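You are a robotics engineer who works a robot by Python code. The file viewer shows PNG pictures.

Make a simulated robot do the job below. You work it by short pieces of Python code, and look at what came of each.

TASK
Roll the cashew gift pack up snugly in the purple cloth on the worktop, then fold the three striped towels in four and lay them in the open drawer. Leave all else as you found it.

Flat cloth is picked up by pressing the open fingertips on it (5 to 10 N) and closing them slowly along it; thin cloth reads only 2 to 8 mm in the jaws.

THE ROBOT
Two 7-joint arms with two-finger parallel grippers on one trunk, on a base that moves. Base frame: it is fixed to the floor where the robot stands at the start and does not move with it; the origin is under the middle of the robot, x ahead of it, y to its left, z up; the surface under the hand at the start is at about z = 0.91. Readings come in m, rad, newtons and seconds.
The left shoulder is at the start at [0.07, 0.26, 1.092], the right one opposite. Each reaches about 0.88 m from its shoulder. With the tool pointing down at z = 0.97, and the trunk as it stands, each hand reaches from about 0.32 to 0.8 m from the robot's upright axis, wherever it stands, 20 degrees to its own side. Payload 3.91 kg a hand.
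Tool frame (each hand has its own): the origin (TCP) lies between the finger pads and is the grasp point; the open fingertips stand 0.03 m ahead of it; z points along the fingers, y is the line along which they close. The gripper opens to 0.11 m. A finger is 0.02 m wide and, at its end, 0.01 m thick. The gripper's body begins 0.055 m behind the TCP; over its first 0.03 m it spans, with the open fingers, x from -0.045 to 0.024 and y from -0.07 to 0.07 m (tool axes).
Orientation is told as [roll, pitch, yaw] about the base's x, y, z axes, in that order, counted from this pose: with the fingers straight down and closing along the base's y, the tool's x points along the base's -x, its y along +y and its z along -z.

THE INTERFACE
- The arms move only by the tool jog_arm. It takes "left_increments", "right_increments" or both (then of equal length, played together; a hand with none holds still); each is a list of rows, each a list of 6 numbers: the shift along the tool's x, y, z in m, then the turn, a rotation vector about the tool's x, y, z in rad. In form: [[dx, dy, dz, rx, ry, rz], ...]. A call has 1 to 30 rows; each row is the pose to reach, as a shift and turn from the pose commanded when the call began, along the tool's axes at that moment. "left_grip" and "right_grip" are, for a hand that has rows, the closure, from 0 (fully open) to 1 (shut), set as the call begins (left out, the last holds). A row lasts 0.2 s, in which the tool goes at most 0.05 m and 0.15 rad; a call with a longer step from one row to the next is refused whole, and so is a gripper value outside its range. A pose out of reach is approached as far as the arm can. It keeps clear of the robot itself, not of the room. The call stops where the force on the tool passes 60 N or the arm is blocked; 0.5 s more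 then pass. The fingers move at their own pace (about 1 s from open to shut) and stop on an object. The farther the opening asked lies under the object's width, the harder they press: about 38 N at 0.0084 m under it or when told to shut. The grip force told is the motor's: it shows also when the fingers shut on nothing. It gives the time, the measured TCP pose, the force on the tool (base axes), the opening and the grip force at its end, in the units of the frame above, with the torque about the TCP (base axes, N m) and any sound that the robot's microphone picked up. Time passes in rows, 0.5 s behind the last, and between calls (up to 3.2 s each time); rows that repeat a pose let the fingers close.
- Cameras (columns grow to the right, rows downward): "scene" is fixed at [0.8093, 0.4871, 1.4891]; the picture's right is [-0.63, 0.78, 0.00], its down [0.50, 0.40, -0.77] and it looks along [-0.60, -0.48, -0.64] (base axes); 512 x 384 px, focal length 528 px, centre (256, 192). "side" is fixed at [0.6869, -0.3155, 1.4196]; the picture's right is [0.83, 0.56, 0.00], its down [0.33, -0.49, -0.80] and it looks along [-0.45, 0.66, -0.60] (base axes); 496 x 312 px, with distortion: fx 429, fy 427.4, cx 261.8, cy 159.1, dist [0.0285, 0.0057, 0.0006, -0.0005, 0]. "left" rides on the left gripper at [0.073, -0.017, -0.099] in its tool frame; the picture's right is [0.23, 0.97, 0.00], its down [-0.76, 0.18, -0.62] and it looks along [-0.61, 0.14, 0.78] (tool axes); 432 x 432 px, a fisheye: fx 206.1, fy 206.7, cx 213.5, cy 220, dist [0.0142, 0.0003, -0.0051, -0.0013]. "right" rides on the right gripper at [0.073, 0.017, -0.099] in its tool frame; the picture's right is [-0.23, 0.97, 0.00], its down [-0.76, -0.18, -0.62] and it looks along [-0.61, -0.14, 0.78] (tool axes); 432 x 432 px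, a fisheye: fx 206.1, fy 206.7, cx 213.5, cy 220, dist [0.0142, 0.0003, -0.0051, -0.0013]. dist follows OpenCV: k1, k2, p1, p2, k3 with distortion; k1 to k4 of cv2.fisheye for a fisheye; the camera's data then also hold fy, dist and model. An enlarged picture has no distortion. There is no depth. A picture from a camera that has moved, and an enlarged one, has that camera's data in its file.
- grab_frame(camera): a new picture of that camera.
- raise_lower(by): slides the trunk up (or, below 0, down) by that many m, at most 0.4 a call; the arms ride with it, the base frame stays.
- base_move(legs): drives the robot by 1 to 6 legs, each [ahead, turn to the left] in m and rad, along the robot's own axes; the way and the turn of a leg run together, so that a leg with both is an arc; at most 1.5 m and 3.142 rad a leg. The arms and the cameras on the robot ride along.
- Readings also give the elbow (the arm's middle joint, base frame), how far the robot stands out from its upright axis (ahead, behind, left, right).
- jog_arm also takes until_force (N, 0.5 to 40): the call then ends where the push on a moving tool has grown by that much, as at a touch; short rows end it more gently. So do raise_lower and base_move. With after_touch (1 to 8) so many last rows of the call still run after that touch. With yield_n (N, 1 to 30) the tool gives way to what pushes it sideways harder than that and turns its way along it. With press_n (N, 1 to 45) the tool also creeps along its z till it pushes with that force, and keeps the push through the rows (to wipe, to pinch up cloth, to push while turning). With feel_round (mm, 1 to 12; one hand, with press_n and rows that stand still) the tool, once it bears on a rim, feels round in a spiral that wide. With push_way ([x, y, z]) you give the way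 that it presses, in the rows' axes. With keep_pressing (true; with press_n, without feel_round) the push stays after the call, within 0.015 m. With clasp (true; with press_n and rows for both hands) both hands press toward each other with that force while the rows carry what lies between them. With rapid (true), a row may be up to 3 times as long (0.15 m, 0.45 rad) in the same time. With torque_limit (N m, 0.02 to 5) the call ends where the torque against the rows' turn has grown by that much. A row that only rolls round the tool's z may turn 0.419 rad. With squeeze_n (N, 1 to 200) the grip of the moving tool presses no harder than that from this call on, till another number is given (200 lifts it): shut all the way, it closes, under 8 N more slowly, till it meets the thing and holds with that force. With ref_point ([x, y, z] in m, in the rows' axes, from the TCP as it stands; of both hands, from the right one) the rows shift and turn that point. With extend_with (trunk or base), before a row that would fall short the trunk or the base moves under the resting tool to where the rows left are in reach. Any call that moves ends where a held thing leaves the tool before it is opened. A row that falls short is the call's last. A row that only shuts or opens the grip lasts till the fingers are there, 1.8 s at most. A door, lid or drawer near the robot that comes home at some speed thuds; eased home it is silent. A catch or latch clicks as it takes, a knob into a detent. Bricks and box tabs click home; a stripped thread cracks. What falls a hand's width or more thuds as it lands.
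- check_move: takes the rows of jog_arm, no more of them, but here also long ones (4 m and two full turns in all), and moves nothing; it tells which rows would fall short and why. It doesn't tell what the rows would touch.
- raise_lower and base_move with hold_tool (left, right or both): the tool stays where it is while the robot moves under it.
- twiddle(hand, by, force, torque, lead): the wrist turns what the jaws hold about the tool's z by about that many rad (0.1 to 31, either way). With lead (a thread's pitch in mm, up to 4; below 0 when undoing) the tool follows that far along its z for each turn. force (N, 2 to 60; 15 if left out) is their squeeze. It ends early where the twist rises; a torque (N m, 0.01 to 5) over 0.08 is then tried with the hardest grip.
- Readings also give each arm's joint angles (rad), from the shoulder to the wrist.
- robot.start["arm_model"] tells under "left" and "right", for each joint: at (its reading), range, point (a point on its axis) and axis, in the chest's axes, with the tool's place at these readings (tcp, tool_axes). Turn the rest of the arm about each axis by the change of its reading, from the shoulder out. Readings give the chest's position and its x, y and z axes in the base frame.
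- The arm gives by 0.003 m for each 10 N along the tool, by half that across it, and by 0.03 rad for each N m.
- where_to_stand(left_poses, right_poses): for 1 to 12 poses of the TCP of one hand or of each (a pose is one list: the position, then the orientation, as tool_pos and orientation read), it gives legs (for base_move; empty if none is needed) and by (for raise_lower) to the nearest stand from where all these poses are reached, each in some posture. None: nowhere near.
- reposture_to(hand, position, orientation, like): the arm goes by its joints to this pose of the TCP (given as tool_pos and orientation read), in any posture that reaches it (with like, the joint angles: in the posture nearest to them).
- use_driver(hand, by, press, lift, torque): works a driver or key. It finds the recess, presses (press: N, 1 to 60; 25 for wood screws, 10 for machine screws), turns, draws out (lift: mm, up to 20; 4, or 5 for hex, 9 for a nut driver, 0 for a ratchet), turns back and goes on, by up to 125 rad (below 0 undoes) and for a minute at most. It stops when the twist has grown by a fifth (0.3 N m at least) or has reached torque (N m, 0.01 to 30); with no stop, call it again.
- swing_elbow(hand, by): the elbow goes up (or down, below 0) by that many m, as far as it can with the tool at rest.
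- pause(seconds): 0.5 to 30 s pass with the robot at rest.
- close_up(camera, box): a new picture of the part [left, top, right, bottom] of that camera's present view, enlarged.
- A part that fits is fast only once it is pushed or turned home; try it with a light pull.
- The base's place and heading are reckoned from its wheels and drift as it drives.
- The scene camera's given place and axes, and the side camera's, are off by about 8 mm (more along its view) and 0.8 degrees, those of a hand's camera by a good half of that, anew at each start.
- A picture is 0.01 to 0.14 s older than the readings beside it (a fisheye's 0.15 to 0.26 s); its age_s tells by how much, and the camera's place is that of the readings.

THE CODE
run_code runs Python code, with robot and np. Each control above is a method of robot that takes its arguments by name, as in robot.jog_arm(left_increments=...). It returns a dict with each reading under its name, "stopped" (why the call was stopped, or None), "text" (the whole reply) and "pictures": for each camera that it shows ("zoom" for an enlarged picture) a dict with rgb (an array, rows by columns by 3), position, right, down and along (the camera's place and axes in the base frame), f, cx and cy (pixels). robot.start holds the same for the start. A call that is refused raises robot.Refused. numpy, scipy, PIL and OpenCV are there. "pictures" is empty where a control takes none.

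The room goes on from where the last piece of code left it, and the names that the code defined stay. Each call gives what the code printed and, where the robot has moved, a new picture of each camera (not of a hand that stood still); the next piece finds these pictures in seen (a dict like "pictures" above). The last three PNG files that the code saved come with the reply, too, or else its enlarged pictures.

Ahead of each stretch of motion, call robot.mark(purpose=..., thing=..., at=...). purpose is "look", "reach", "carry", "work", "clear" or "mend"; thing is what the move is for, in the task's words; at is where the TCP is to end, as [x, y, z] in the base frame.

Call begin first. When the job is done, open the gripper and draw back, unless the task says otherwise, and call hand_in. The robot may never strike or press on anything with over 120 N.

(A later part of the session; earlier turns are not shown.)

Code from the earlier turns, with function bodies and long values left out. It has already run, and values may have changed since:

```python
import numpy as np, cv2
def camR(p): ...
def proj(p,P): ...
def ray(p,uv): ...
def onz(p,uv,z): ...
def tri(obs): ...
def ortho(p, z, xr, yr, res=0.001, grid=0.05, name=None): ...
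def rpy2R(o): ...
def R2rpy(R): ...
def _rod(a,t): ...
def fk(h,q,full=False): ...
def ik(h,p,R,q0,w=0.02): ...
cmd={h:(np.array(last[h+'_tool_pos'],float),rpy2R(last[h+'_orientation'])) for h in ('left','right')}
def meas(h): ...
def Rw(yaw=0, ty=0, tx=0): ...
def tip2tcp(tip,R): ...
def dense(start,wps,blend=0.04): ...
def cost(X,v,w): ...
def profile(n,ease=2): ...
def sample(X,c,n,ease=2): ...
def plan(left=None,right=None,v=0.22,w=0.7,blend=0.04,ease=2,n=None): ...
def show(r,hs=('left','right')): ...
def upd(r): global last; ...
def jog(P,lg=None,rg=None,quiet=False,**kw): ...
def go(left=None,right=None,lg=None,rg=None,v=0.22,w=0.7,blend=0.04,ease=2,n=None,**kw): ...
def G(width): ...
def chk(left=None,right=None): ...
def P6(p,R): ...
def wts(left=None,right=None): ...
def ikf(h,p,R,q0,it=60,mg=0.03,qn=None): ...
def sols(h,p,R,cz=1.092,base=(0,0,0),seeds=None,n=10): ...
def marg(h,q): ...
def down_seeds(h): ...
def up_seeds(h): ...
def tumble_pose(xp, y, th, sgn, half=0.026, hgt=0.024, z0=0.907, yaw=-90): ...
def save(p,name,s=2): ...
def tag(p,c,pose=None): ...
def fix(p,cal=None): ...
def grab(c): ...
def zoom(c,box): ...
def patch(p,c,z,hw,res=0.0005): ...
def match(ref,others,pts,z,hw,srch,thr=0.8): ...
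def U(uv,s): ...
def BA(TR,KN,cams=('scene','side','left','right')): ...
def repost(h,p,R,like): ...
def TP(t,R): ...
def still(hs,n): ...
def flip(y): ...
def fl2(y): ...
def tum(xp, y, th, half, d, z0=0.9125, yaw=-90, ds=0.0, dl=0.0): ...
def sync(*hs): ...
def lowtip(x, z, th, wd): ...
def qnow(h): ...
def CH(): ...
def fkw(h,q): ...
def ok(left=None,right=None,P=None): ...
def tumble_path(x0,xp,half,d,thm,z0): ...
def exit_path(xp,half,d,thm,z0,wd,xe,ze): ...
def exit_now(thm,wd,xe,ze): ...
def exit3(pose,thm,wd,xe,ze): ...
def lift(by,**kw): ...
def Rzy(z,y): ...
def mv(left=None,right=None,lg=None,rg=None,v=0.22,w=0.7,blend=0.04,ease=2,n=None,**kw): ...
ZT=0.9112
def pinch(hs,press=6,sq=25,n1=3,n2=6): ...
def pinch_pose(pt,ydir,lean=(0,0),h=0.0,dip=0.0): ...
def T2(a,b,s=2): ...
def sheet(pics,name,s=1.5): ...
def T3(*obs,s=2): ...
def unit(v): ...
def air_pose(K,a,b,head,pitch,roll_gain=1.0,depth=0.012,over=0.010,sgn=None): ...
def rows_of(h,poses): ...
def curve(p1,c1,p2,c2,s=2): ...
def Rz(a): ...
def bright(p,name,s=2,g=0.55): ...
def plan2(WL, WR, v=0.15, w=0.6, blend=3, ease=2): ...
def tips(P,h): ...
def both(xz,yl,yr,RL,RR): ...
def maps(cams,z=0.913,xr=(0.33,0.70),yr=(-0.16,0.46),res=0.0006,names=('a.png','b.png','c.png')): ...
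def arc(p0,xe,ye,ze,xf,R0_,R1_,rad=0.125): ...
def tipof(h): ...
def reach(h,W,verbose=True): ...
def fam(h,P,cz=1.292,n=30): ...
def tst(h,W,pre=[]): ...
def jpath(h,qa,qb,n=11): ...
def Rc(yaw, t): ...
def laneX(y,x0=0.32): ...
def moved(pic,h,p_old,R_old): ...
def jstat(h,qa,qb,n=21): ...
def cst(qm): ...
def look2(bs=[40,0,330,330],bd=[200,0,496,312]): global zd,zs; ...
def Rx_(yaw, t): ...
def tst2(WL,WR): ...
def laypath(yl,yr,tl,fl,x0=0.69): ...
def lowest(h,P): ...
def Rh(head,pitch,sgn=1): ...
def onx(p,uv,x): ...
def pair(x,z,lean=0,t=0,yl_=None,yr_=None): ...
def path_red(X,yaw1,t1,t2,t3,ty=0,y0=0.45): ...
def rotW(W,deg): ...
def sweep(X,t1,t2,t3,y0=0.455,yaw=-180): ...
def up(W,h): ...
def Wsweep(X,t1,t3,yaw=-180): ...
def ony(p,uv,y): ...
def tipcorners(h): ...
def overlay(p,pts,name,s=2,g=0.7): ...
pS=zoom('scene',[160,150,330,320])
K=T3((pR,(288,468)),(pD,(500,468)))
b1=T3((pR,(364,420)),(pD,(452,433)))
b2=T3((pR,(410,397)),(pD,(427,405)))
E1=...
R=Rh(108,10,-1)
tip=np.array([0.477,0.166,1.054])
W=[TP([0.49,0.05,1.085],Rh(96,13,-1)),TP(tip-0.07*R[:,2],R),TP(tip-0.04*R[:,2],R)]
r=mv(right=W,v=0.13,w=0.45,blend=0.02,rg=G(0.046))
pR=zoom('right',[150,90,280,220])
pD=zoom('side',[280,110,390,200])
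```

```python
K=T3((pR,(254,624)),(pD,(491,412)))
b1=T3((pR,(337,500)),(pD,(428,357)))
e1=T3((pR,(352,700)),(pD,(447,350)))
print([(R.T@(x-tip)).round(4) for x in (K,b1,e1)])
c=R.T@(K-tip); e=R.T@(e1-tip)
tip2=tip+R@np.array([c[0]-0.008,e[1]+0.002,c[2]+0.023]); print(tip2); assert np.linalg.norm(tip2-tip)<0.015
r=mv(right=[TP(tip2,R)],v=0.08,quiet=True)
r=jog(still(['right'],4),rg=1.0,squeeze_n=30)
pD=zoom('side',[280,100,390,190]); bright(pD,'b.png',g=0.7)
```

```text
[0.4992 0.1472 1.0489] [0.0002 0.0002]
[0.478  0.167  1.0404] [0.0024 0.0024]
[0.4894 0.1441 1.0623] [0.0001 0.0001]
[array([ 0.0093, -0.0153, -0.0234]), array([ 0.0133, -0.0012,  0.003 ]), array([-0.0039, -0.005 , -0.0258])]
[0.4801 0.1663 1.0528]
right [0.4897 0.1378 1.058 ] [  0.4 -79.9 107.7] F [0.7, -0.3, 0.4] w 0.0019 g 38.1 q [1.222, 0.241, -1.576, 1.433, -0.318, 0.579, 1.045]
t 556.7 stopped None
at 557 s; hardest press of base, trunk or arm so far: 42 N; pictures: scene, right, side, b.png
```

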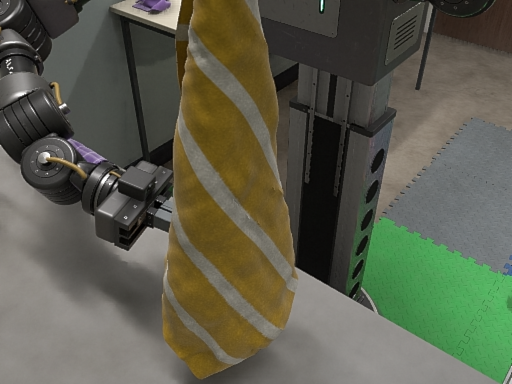

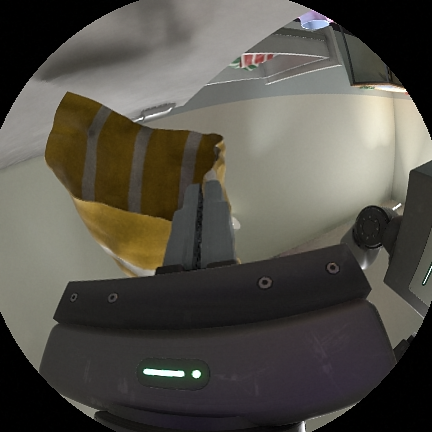

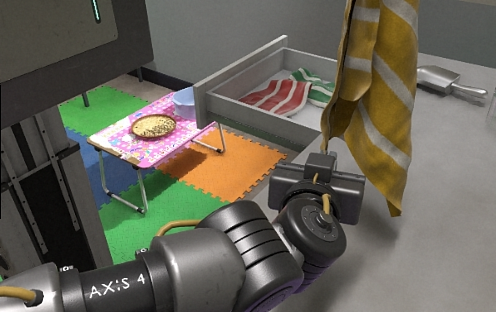

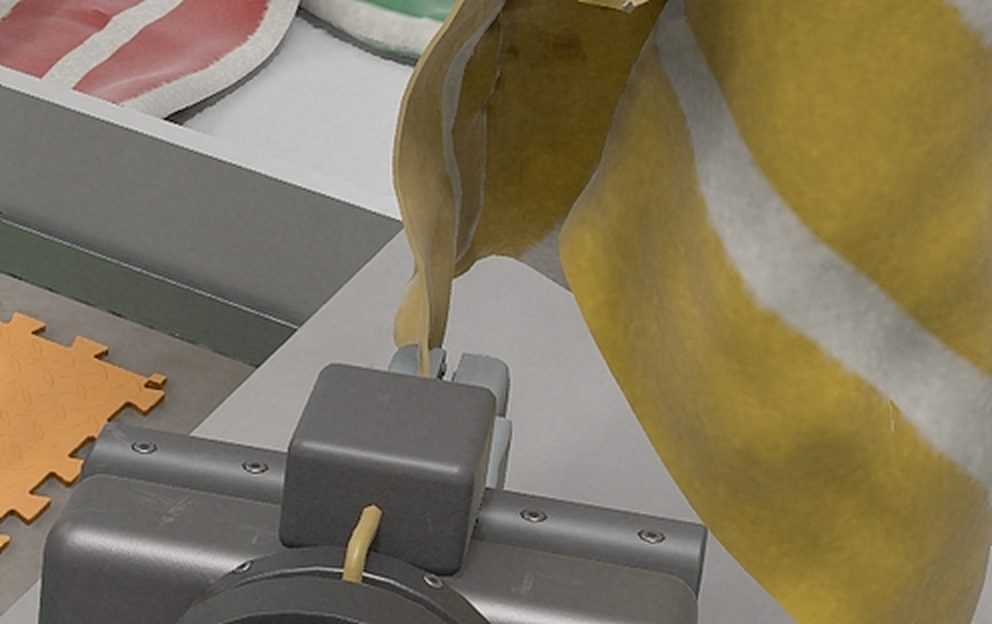

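```python
WL=[TP([0.485,0.22,1.435],Rw(-255,0,-26)),TP([0.475,0.26,1.41],Rw(-200,0,-26)),TP([0.465,0.30,1.35],Rw(-145,0,-20)),TP([0.46,0.32,1.28],Rw(-90,0,-10))]
WR=[TP([0.455,0.13,1.10],Rh(92,16,-1)),TP([0.45,0.06,1.16],Rw(-270,0,58)),TP([0.455,-0.01,1.22],Rw(-270,0,36)),TP([0.46,-0.068,1.28],Rw(-270,0,10))]
P=plan2(WL,WR,v=0.15,w=0.65); assert ok(P=P); print(len(P['left']))
print([round(float(np.linalg.norm((a[0]+0.03*a[1][:,2])-(b[0]+0.03*b[1][:,2]))),3) for a,b in zip(P['left'],P['right'])])
robot.mark(purpose='work',thing='yellow towel',at=list(WL[-1][0]))
r=jog(P); print([l for l in r['text'].split('\n') if 'lean' in l or 'chest pos' in l])
pS=zoom('scene',[0,0,512,384]); pD=zoom('side',[150,0,496,312]); save(pS,'a.png',2); save(pD,'b.png',2)
```

```text
32
[0.391, 0.386, 0.379, 0.373, 0.367, 0.361, 0.356, 0.35, 0.344, 0.338, 0.333, 0.328, 0.325, 0.323, 0.321, 0.32, 0.318, 0.317, 0.317, 0.319, 0.322, 0.327, 0.333, 0.338, 0.342, 0.347, 0.353, 0.361, 0.369, 0.378, 0.385, 0.388]
left [0.4597 0.3253 1.3096] [ -0.1 -10.3 -89.9] F [0.3, -0.4, -0.1] w 0.0019 g 27.9 q [2.597, 0.712, -2.225, 1.815, -1.328, 0.829, 0.991]
right [ 0.4604 -0.0727  1.3095] [-0.2 -9.9 90.1] F [-0.2, 0.1, -0.2] w 0.0019 g 38.5 q [2.368, 0.307, -1.794, 1.787, -1.21, 0.75, 1.614]
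t 564.3 stopped None
['chest position: [0.0002, 0.0001, 1.292]']
at 565 s; hardest press of base, trunk or arm so far: 42 N; pictures: scene, right, left, side, a.png, b.png
```

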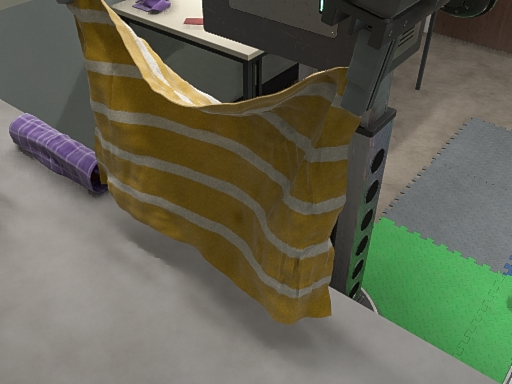

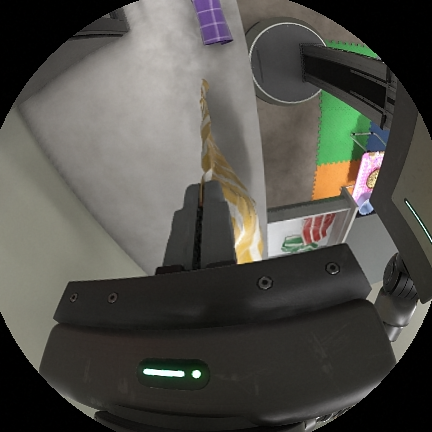

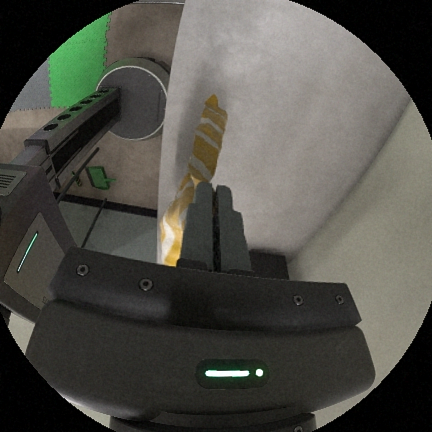

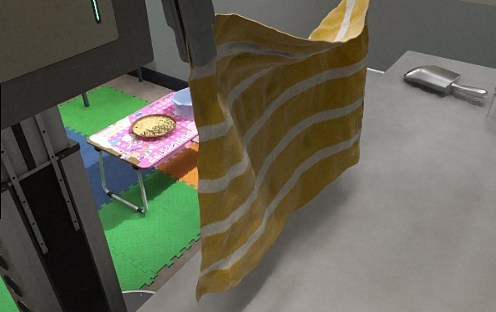

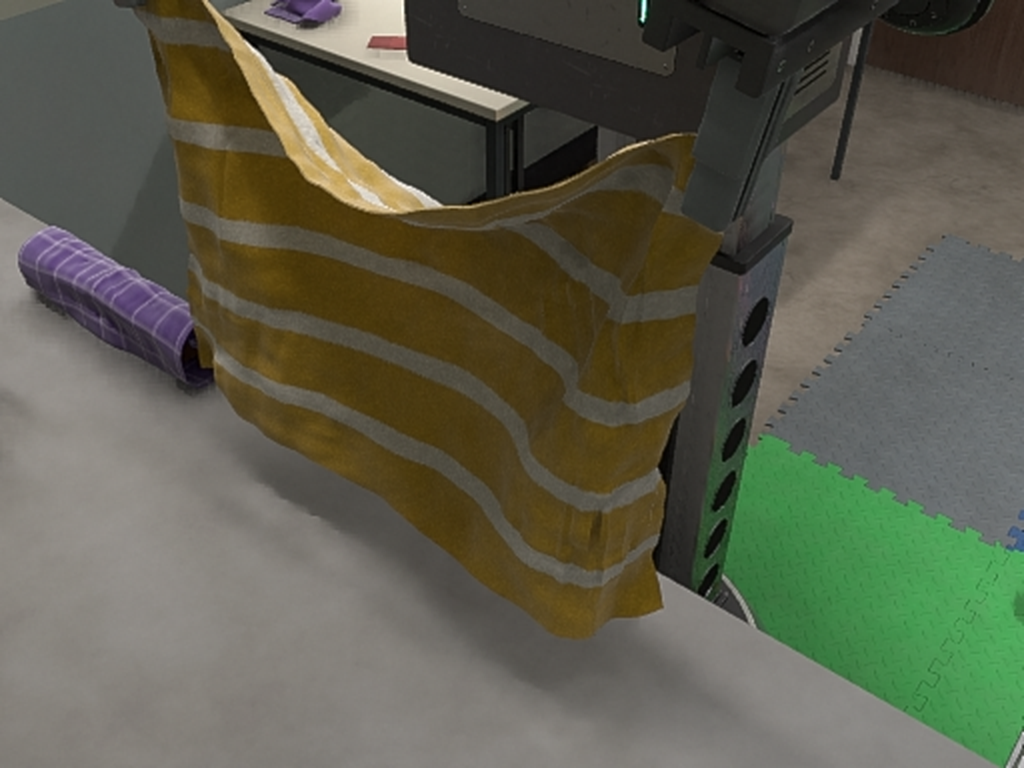

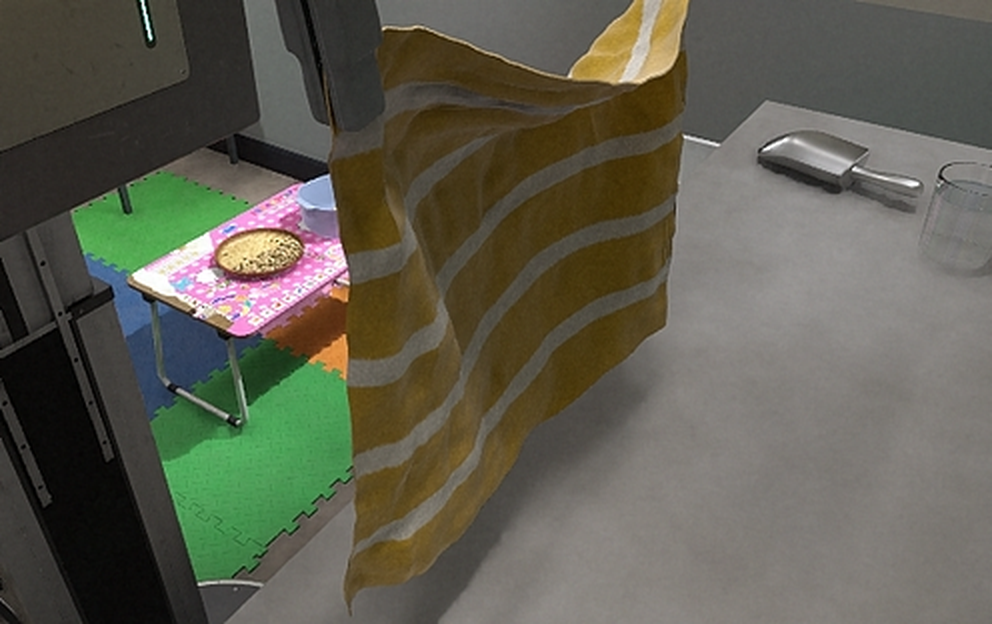

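```python
E=curve(pD,[(384,30),(420,27),(470,47),(530,70),(590,83),(640,84),(670,65),(685,25)],pS,[(200,-5),(230,25),(250,70),(275,125),(300,170),(345,205),(400,213),(470,206),(540,188),(600,160),(650,139),(695,133)])
E=np.r_[E,[onx(pS,U((695,133),2),0.46)]]; print(E[-1],np.linalg.norm(np.diff(E,axis=0),axis=1).sum())
print(T3((pS,(203,368)),(pD,(350,616))))
print(onx(pS,U((662,608),2),0.445),onx(pS,U((580,638),2),0.47),onx(pS,U((722,235),2),0.46))
```

```text
(384, 30) [695. 133.] [0.255  0.1996 1.2024] 0.0037
(420, 27) [690. 134.] [0.2808 0.2089 1.2108] 0.0002
(470, 47) [605. 158.] [0.3412 0.1883 1.2129] 0.0002
(530, 70) [256.  82.] [0.473  0.0489 1.266 ] 0.0002
(590, 83) [280. 134.] [0.489  0.0835 1.2525] 0.0
(640, 84) [313. 180.] [0.5013 0.1198 1.2435] 0.0001
(670, 65) [373. 209.] [0.5011 0.1608 1.242 ] 0.0
(685, 25) [451. 208.] [0.4907 0.2023 1.2529] 0.0002
[0.46   0.3071 1.3115] 0.5804344162559751
[ 0.4561 -0.0989  0.9828] [0.0008 0.0008]
[ 0.4561 -0.0989  0.9828]
[0.445  0.3156 1.0042] [0.47   0.276  0.9685] [0.46   0.3253 1.2713]
at 565 s; hardest press of base, trunk or arm so far: 42 N; pictures: none, as the robot has not moved
```

```python
yl,yr=0.350,-0.073; lb=8
pts=[(0.308,1.26,-lb*0.7,4),(0.303,1.15,-lb,3),(0.42,1.135,-lb,2),(0.50,1.10,-lb*0.7,2),(0.58,1.065,-5,2),(0.655,1.045,0,2)]
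WL=[pair(*p)[0] for p in pts]; WR=[pair(*p)[1] for p in pts]
P=plan2(WL,WR,v=0.14,w=0.6,blend=2); assert ok(P=P)
robot.mark(purpose='work',thing='yellow towel, laid flat over the front edge',at=list(WL[-1][0]))
r=jog(P)
maps(['left','right','side'],z=0.913,xr=(0.33,0.72),yr=(-0.16,0.42),res=0.0006)
```

```text
left [0.6554 0.3515 1.0751] [ -0.1  -2.  -90.3] F [0.6, -0.9, -0.1] w 0.0019 g 28.5 q [1.899, 0.386, -2.328, 1.019, -1.154, 0.609, 0.628]
right [ 0.6556 -0.0737  1.0744] [ 0.1 -2.1 90.2] F [-0.2, -0.2, 0.0] w 0.0019 g 38.2 q [1.876, -0.068, -2.276, 0.953, -1.082, 0.677, 1.098]
t 572.5 stopped None
at 573 s; hardest press of base, trunk or arm so far: 42 N; pictures: scene, right, left, side, a.png, b.png, c.png
```

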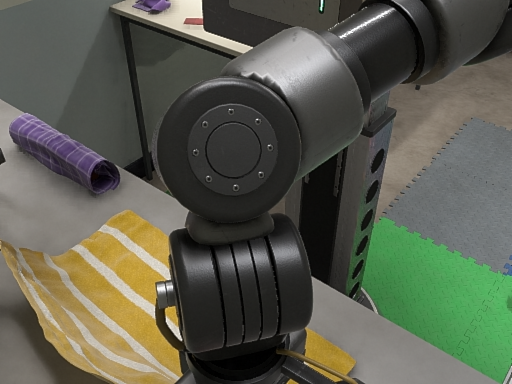

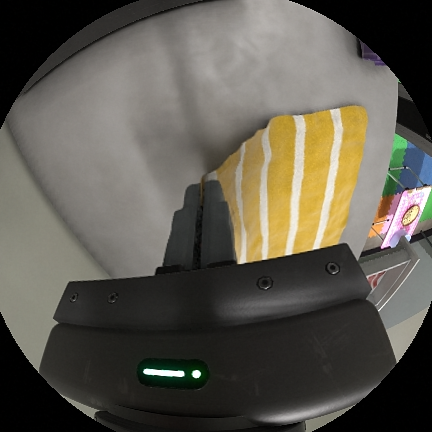

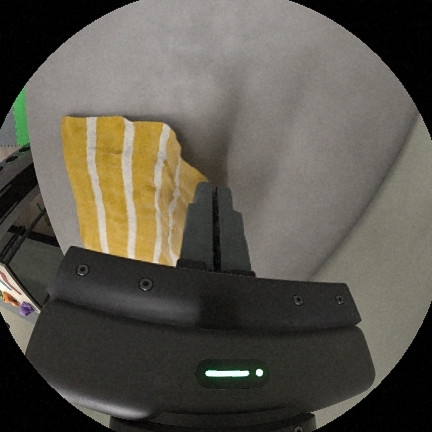

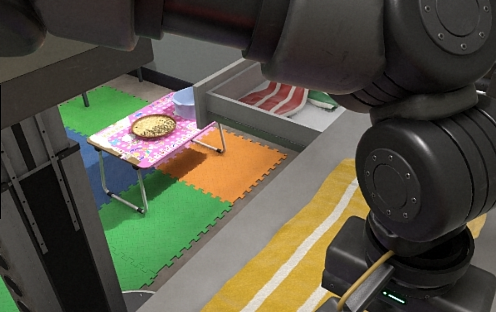

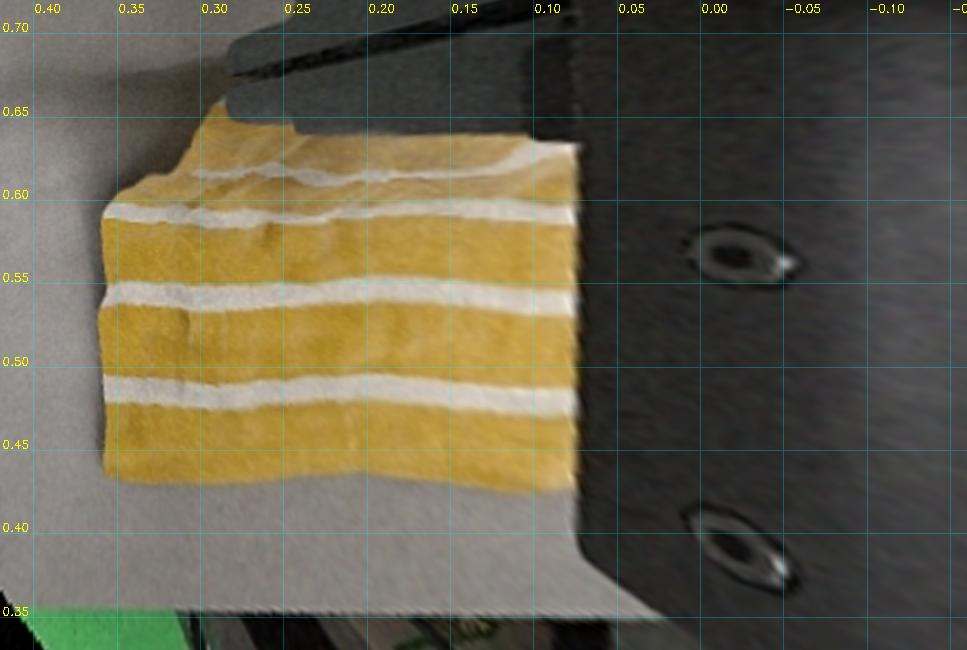

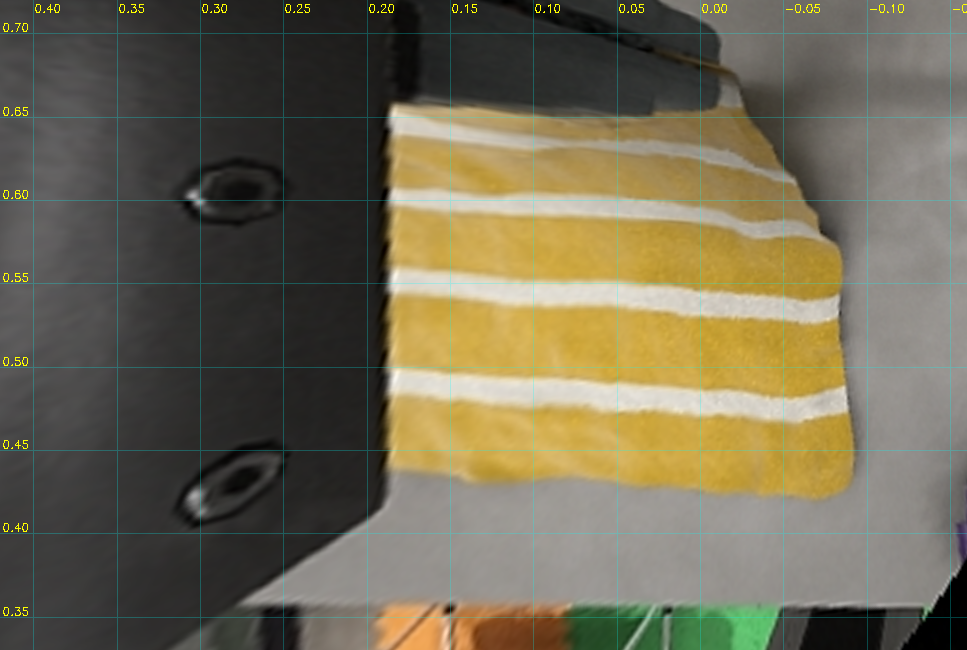

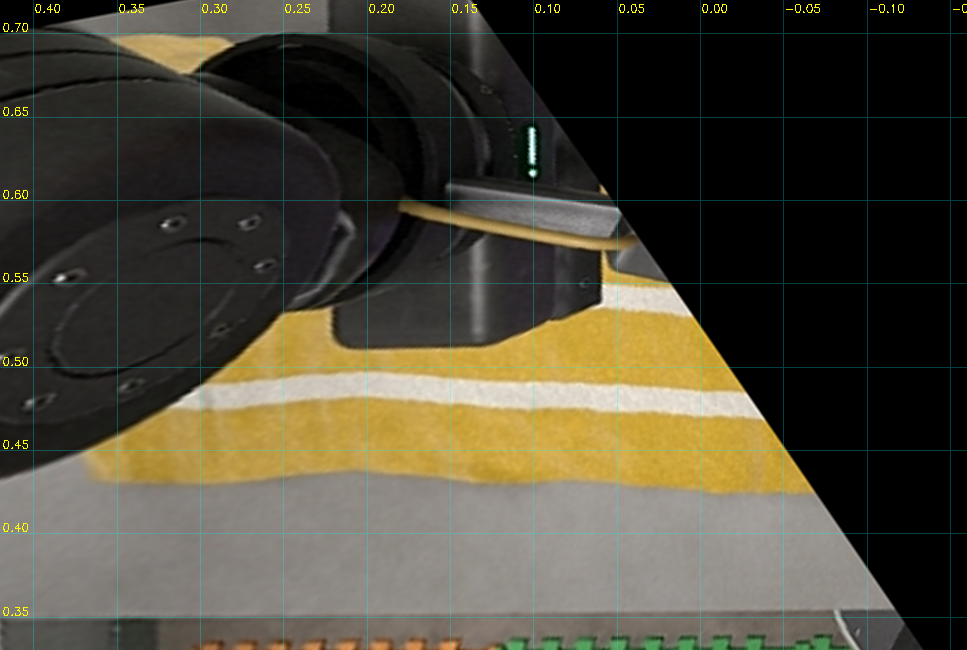

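```python
pS=zoom('scene',[0,190,260,384]); bright(pS,'a.png',g=0.8)
ps=grab('scene')
for uv in [(2,243),(10,275),(30,318),(45,338),(60,355),(90,372),(120,381)]: print(uv,onx(ps,uv,0.655),onx(ps,uv,0.675))
print(tipof('left'),tipof('right'))
```

```text
(2, 243) [ 0.655  -0.002   1.0709] [0.675  0.0626 1.1276]
(10, 275) [ 0.655  -0.0226  1.0012] [0.675  0.0446 1.067 ]
(30, 318) [ 0.655  -0.0193  0.9165] [0.675  0.0475 0.9934]
(45, 338) [0.655  0.0044 0.8923] [0.675  0.0681 0.9724]
(60, 355) [0.655  0.033  0.8793] [0.675  0.093  0.9611]
(90, 372) [0.655  0.1082 0.9147] [0.675  0.1583 0.9918]
(120, 381) [0.655  0.1776 0.9678] [0.675  0.2186 1.038 ]
[0.655 0.35  1.045] [ 0.655 -0.073  1.045]
at 573 s; hardest press of base, trunk or arm so far: 42 N; pictures: a.png
```

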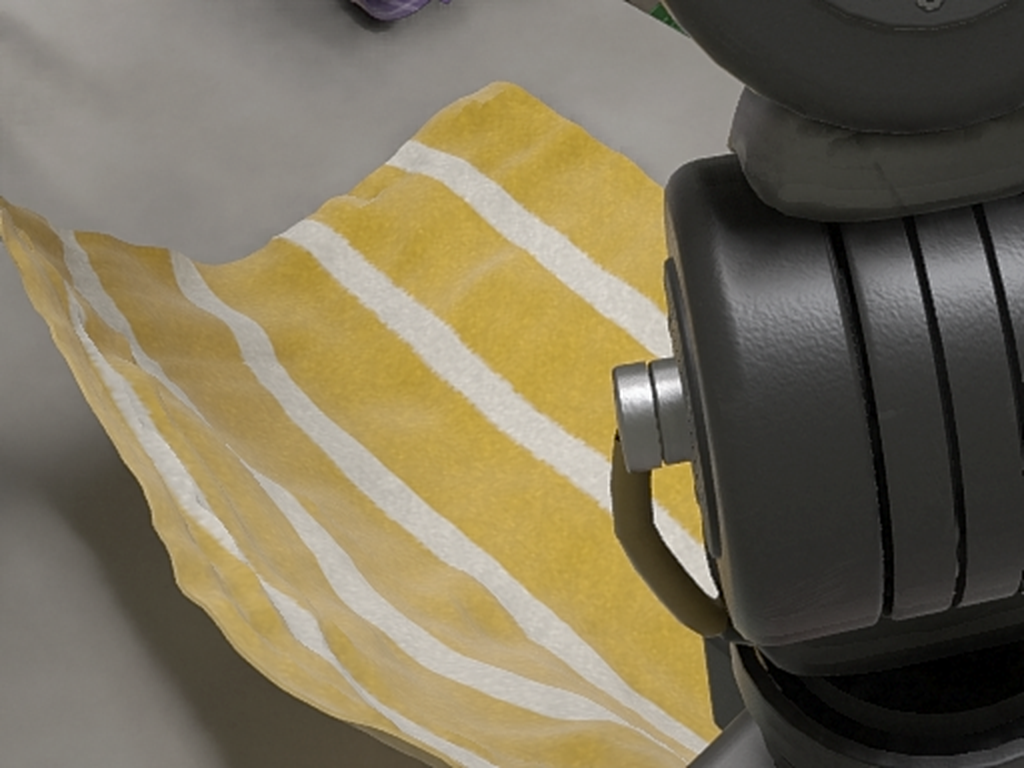

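```python
pts=[(0.625,1.05,12),(0.56,1.035,22)]
WL=[TP([x,0.355,z],Rw(-90,-l,0)) for x,z,l in pts]; WR=[TP([x-0.004*(i+1),-0.081,z],Rw(-270,-l,0)) for i,(x,z,l) in enumerate(pts)]
P=plan2(WL,WR,v=0.11,w=0.5,blend=2); assert ok(P=P)
robot.mark(purpose='work',thing='yellow towel, first fold',at=list(WL[-1][0]))
r=jog(P)
look2([0,140,400,384],[200,100,496,312])
```

```text
left [0.5487 0.3553 1.0627] [ 22.1  -0.2 -89.9] F [0.5, 0.0, 0.0] w 0.0019 g 28.4 q [1.984, 0.855, -2.142, 1.976, -1.044, -0.187, 1.052]
right [ 0.5409 -0.0806  1.0629] [-21.8   0.   90. ] F [-0.2, 0.0, 0.1] w 0.0019 g 37.7 q [1.972, 0.148, -2.087, 1.915, -1.082, -0.147, 1.737]
t 574.9 stopped None
at 575 s; hardest press of base, trunk or arm so far: 42 N; pictures: scene, right, left, side, a.png, b.png
```

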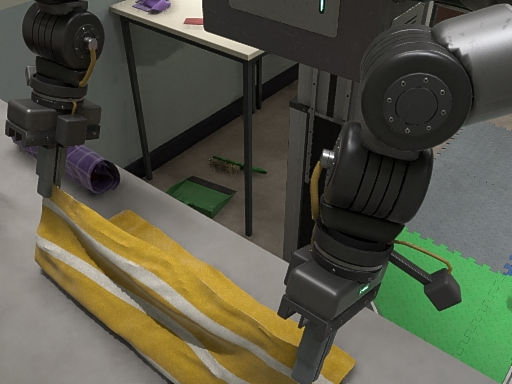

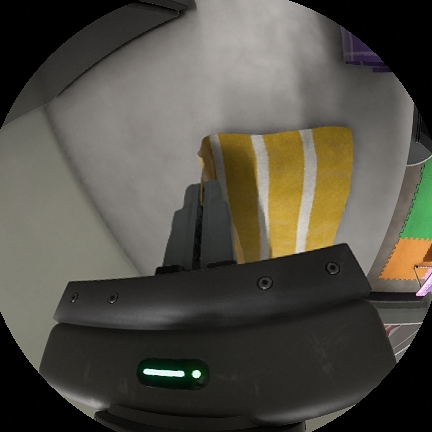

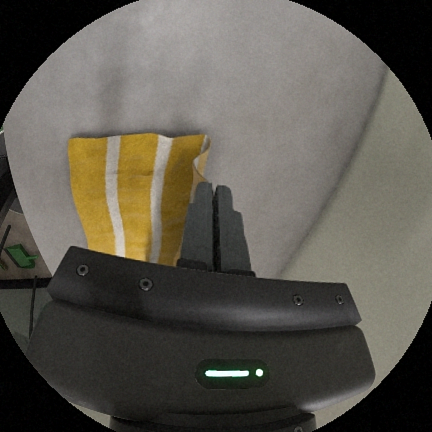

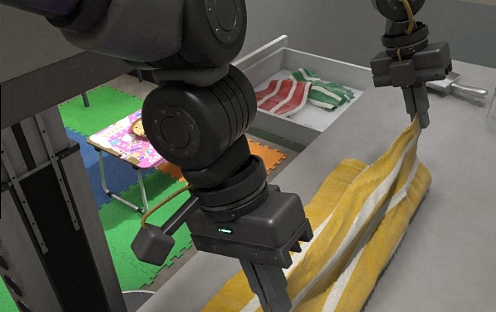

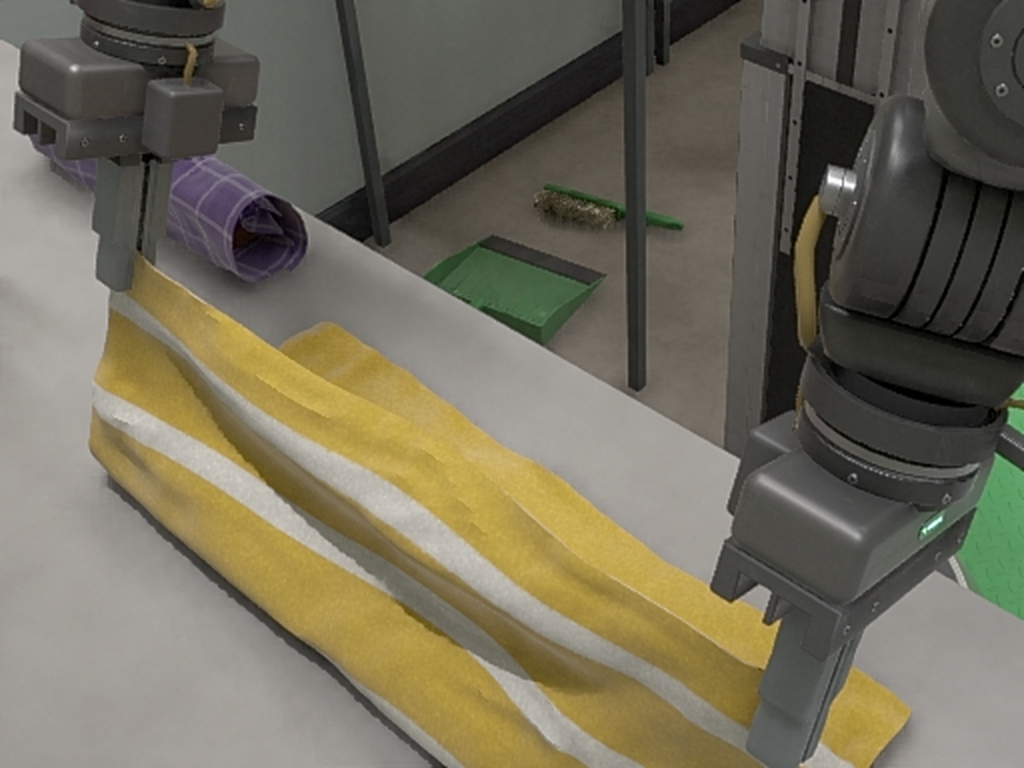

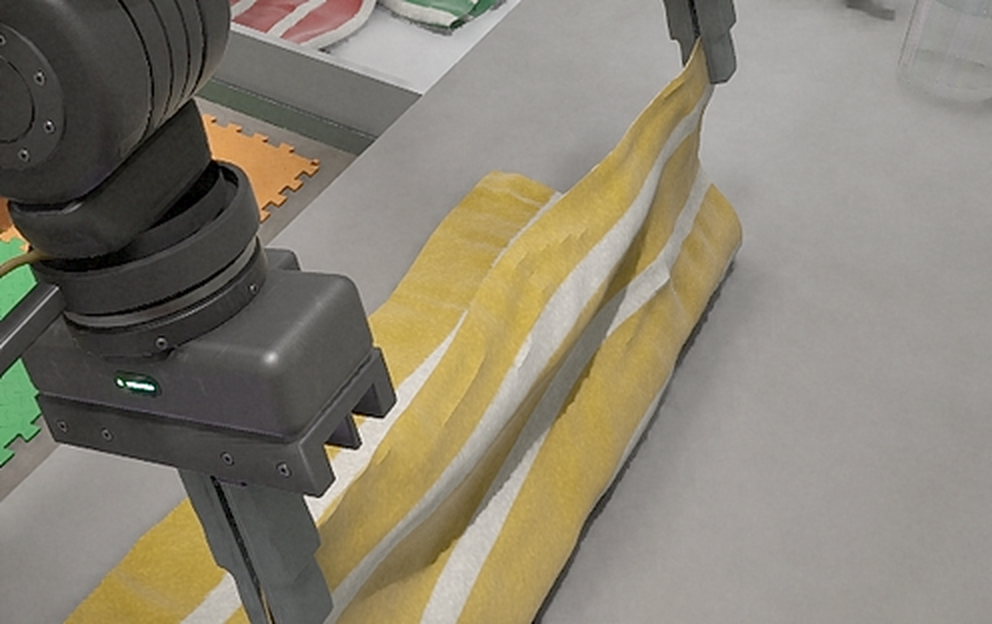

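```python
pts=[(0.505,1.0,27),(0.472,0.958,31),(0.461,0.931,32)]
WL=[TP([x,0.354,z],Rw(-90,-l,0)) for x,z,l in pts]; WR=[TP([x-0.009,-0.081,z],Rw(-270,-l,0)) for x,z,l in pts]
P=plan2(WL,WR,v=0.10,w=0.5,blend=2); assert ok(P=P)
robot.mark(purpose='work',thing='yellow towel, first fold',at=list(WL[-1][0]))
r=jog(P)
maps(['left','right','scene'],z=0.917,xr=(0.33,0.72),yr=(-0.16,0.42),res=0.0006)
```

```text
left [0.4452 0.3544 0.9566] [ 32.1  -0.1 -89.8] F [0.1, 0.3, 0.4] w 0.0019 g 28.1 q [1.635, 1.049, -2.155, 2.309, -0.831, -0.82, 0.997]
right [ 0.4364 -0.0809  0.957 ] [-31.8   0.2  90.1] F [0.0, -0.1, 0.3] w 0.0019 g 38.2 q [1.759, -0.129, -2.279, 2.224, -1.265, -0.675, 2.388]
t 577.8 stopped None
at 578 s; hardest press of base, trunk or arm so far: 42 N; pictures: scene, right, left, side, a.png, b.png, c.png
```

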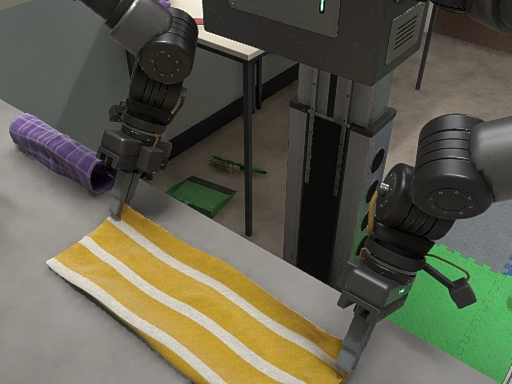

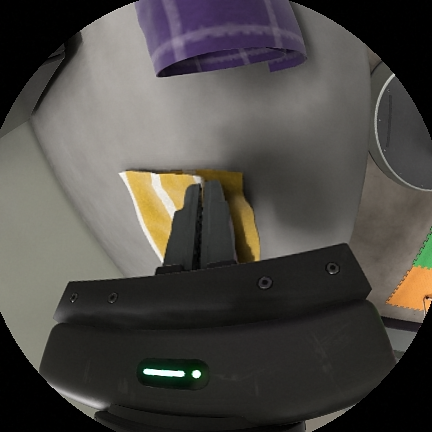

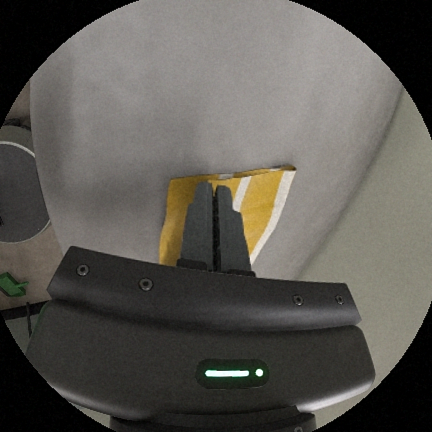

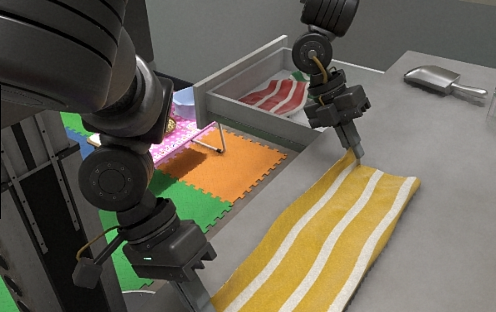

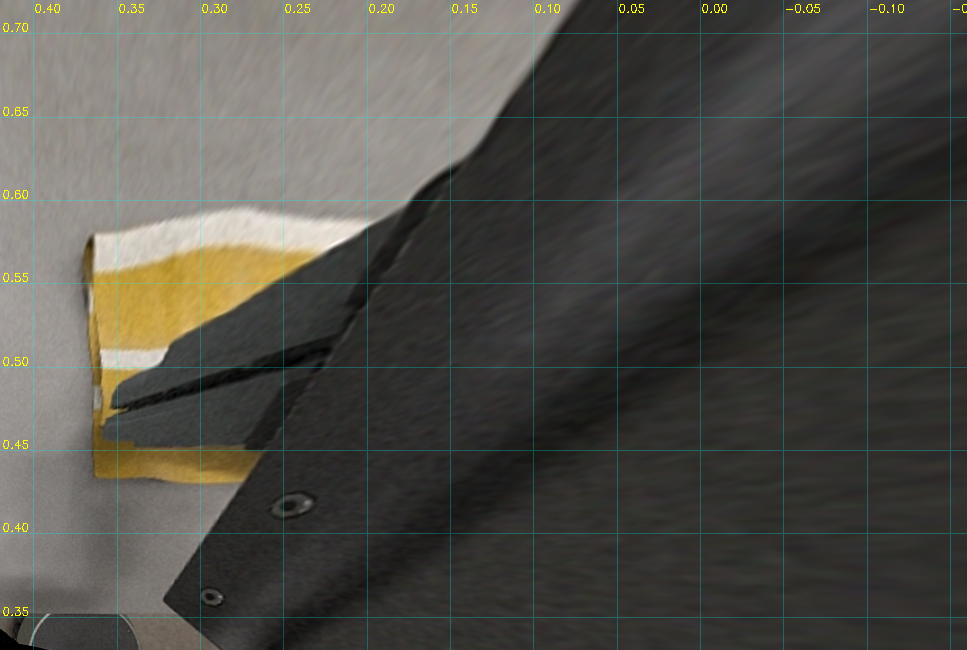

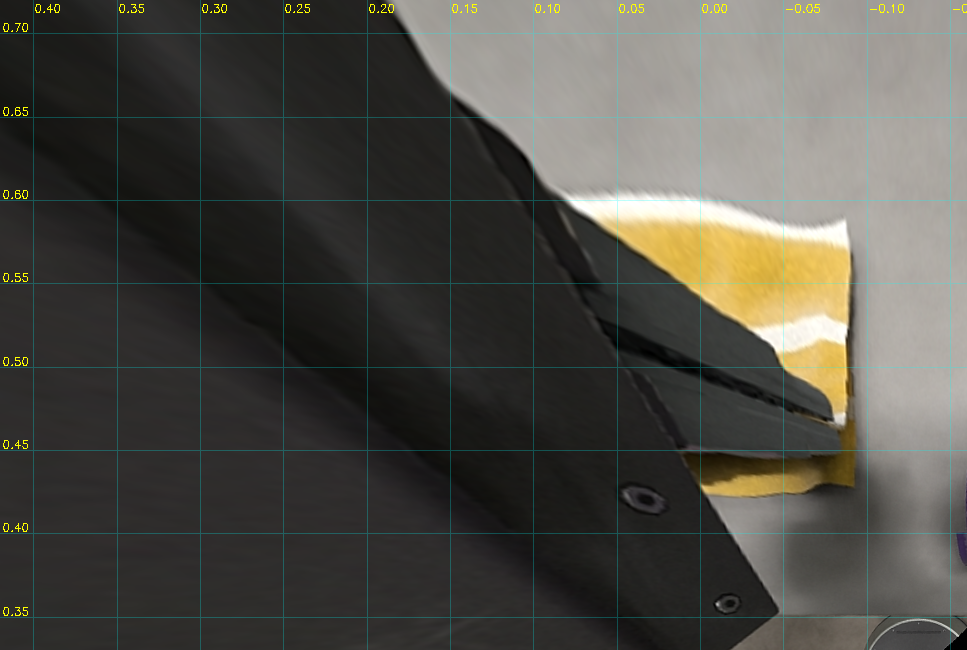

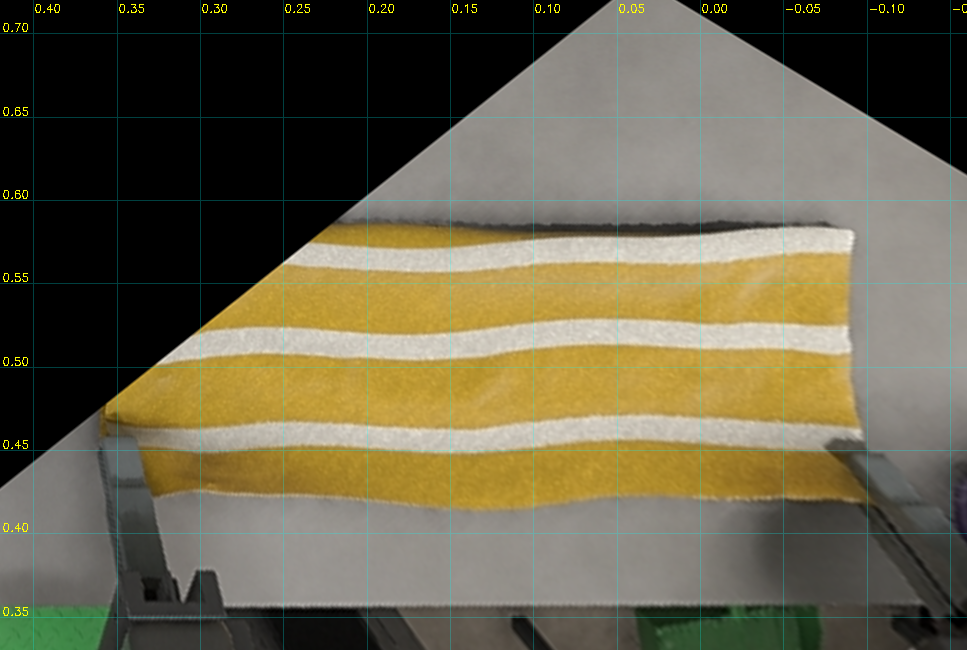

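```python
tl=tipof('left'); tr=tipof('right'); Rl=cmd['left'][1]; Rr=cmd['right'][1]
WL=[TP(tl+[-0.002,0.020,0.003],Rl),TP(tl+[-0.012,0.036,0.035],Rl)]
WR=[TP(tr+[-0.002,-0.019,0.003],Rr),TP(tr+[-0.012,-0.030,0.04],Rr)]
P=plan2(WL,WR,v=0.08,w=0.5,blend=1,ease=1); P={h:[cmd[h]]*2+P[h] for h in P}
assert ok(P=P)
robot.mark(purpose='clear',thing='yellow towel',at=list(WL[-1][0]))
r=jog(P,lg=G(0.024),rg=G(0.024),quiet=True)
WL=[TP([0.47,0.32,1.03],Rw(-115,-15,0)),TP([0.515,0.155,1.02],Rw(-175,0,0)),TP([0.518,0.136,0.985],Rw(-180,0,0))]
WR=[TP([0.44,-0.125,1.04],Rw(-265,-25,0)),TP([0.40,-0.22,1.09],Rw(-250,-10,0)),TP([0.36,-0.33,1.10],Rw(-235,0,0))]
print(tst('right',WR))
robot.mark(purpose='reach',thing='yellow towel, middle of the strip',at=list(WL[-1][0]))
if tst('right',WR)!='OK': WR=[TP([0.44,-0.125,1.06],Rw(-260,-25,0)),TP([0.45,-0.18,1.15],Rw(-230,-15,0))]
r=mv(left=WL,right=WR,lg=G(0.10),v=0.2,w=0.7); print(r['right_elbow'])
maps(['left','scene','side'],z=0.917,xr=(0.33,0.72),yr=(-0.16,0.42),res=0.0006)
```

```text
OK
left [0.518  0.1358 1.0153] [  0.    0.  179.9] F [0.4, 0.0, 0.3] w 0.1001 g 0.1 q [1.838, 0.255, -2.063, 1.74, -1.112, 0.187, -0.124]
right [ 0.3608 -0.3296  1.1298] [ -0.1   0.  125. ] F [-0.3, -0.3, 0.1] w 0.024 g 0.0 q [2.379, 0.909, -2.222, 2.485, -1.216, 0.302, 0.874]
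t 584.1 stopped None
[0.265, -0.54, 1.461]
at 584 s; hardest press of base, trunk or arm so far: 42 N; pictures: scene, right, left, side, a.png, b.png, c.png
```

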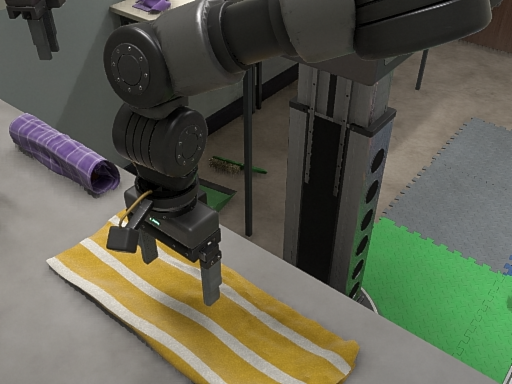

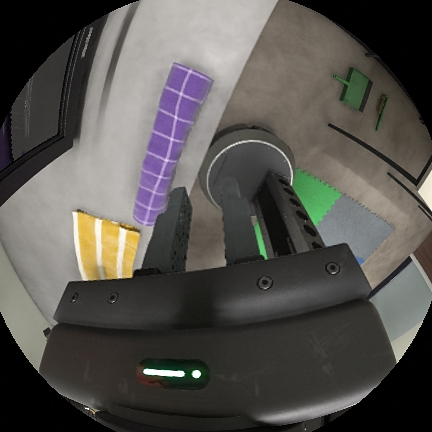

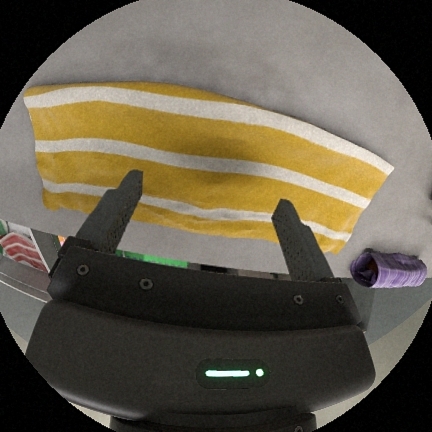

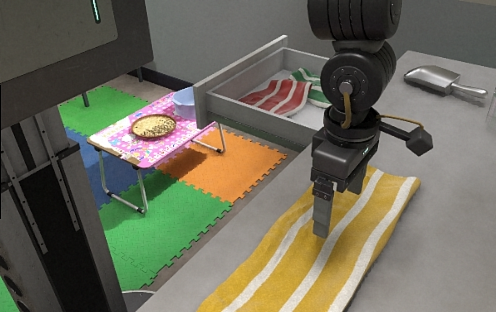

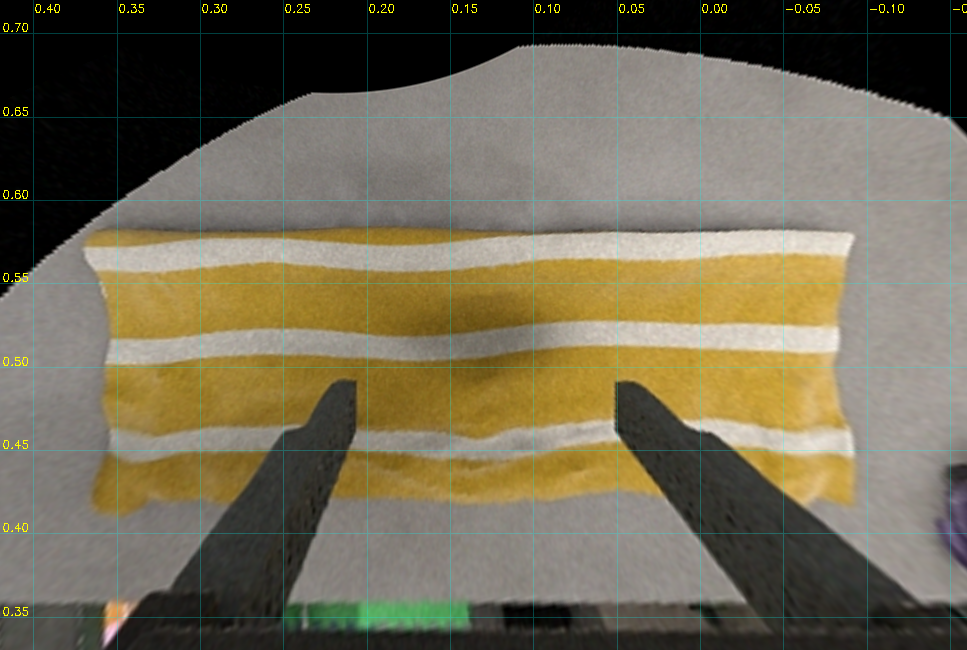

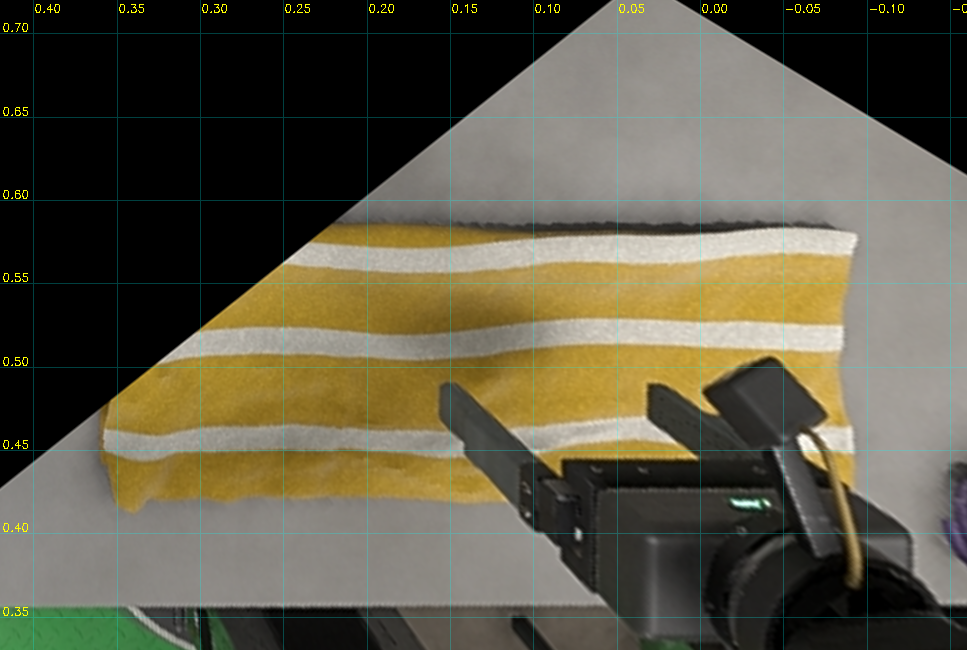

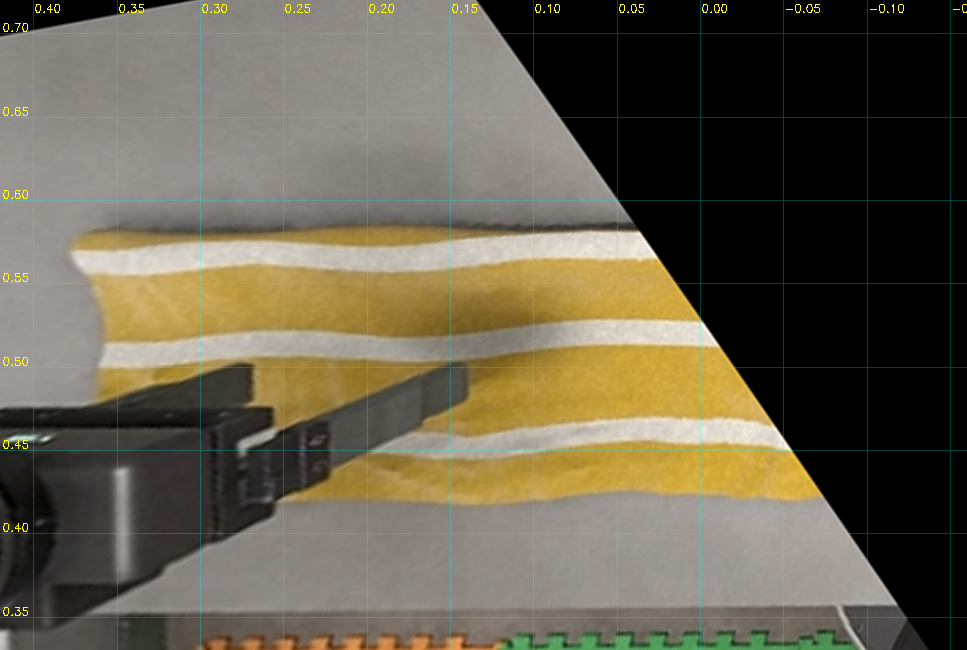

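```python
for ang in (10,15,20,25,30):
    out=[]
    for t in ((20,20,20),(15,15,15),(12,12,12)):
        s=tst('left',[TP([0.48,0.2,1.14],Rw(-180,0,0))]+rotW(sweep(0.245,*t),-ang))
        out.append(s[:s.find('(')]+s[s.find('short by'):][:18] if s!='OK' else s)
    print(ang,out)
W=[TP([0.514,0.135,ZT+0.006],Rw(-180,0,0))]
robot.mark(purpose='reach',thing='yellow towel, middle of the strip',at=list(W[-1][0]))
r=mv(left=W,v=0.1,quiet=True)
r=pinch('left',press=8,sq=30)
pS=zoom('scene',[40,180,380,384]); bright(pS,'b.png',g=0.8)
pD=zoom('side',[200,130,460,312]); bright(pD,'c.png',g=0.8)
ortho(grab('left'),0.917,(0.33,0.72),(-0.16,0.42),0.0006,0.05,'a.png')
```

```text
10 ['OK', 'OK', 'OK']
15 ['OK', 'OK', 'OK']
20 ['row 8 short by 0.021 m a', 'OK', 'OK']
25 ['row 7, 8 short by 0.018 m a', 'row 8 short by 0.021 m a', 'row 8 short by 0.006 m a']
30 ['row 7, 8 short by 0.042 m a', 'row 7, 8 short by 0.016 m a', 'row 8 short by 0.031 m a']
pressed [[0.5, 0.6, 5.6]] [0.9416]
left [0.5149 0.1349 0.942 ] [ -0.1  -0.2 179.9] F [-0.9, 0.6, 7.4] w 0.0133 g 29.2 q [1.702, 0.223, -2.129, 1.667, -1.035, 0.082, -0.155]
t 590.6 stopped None
at 591 s; hardest press of base, trunk or arm so far: 42 N; pictures: scene, left, side, b.png, c.png, a.png
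```

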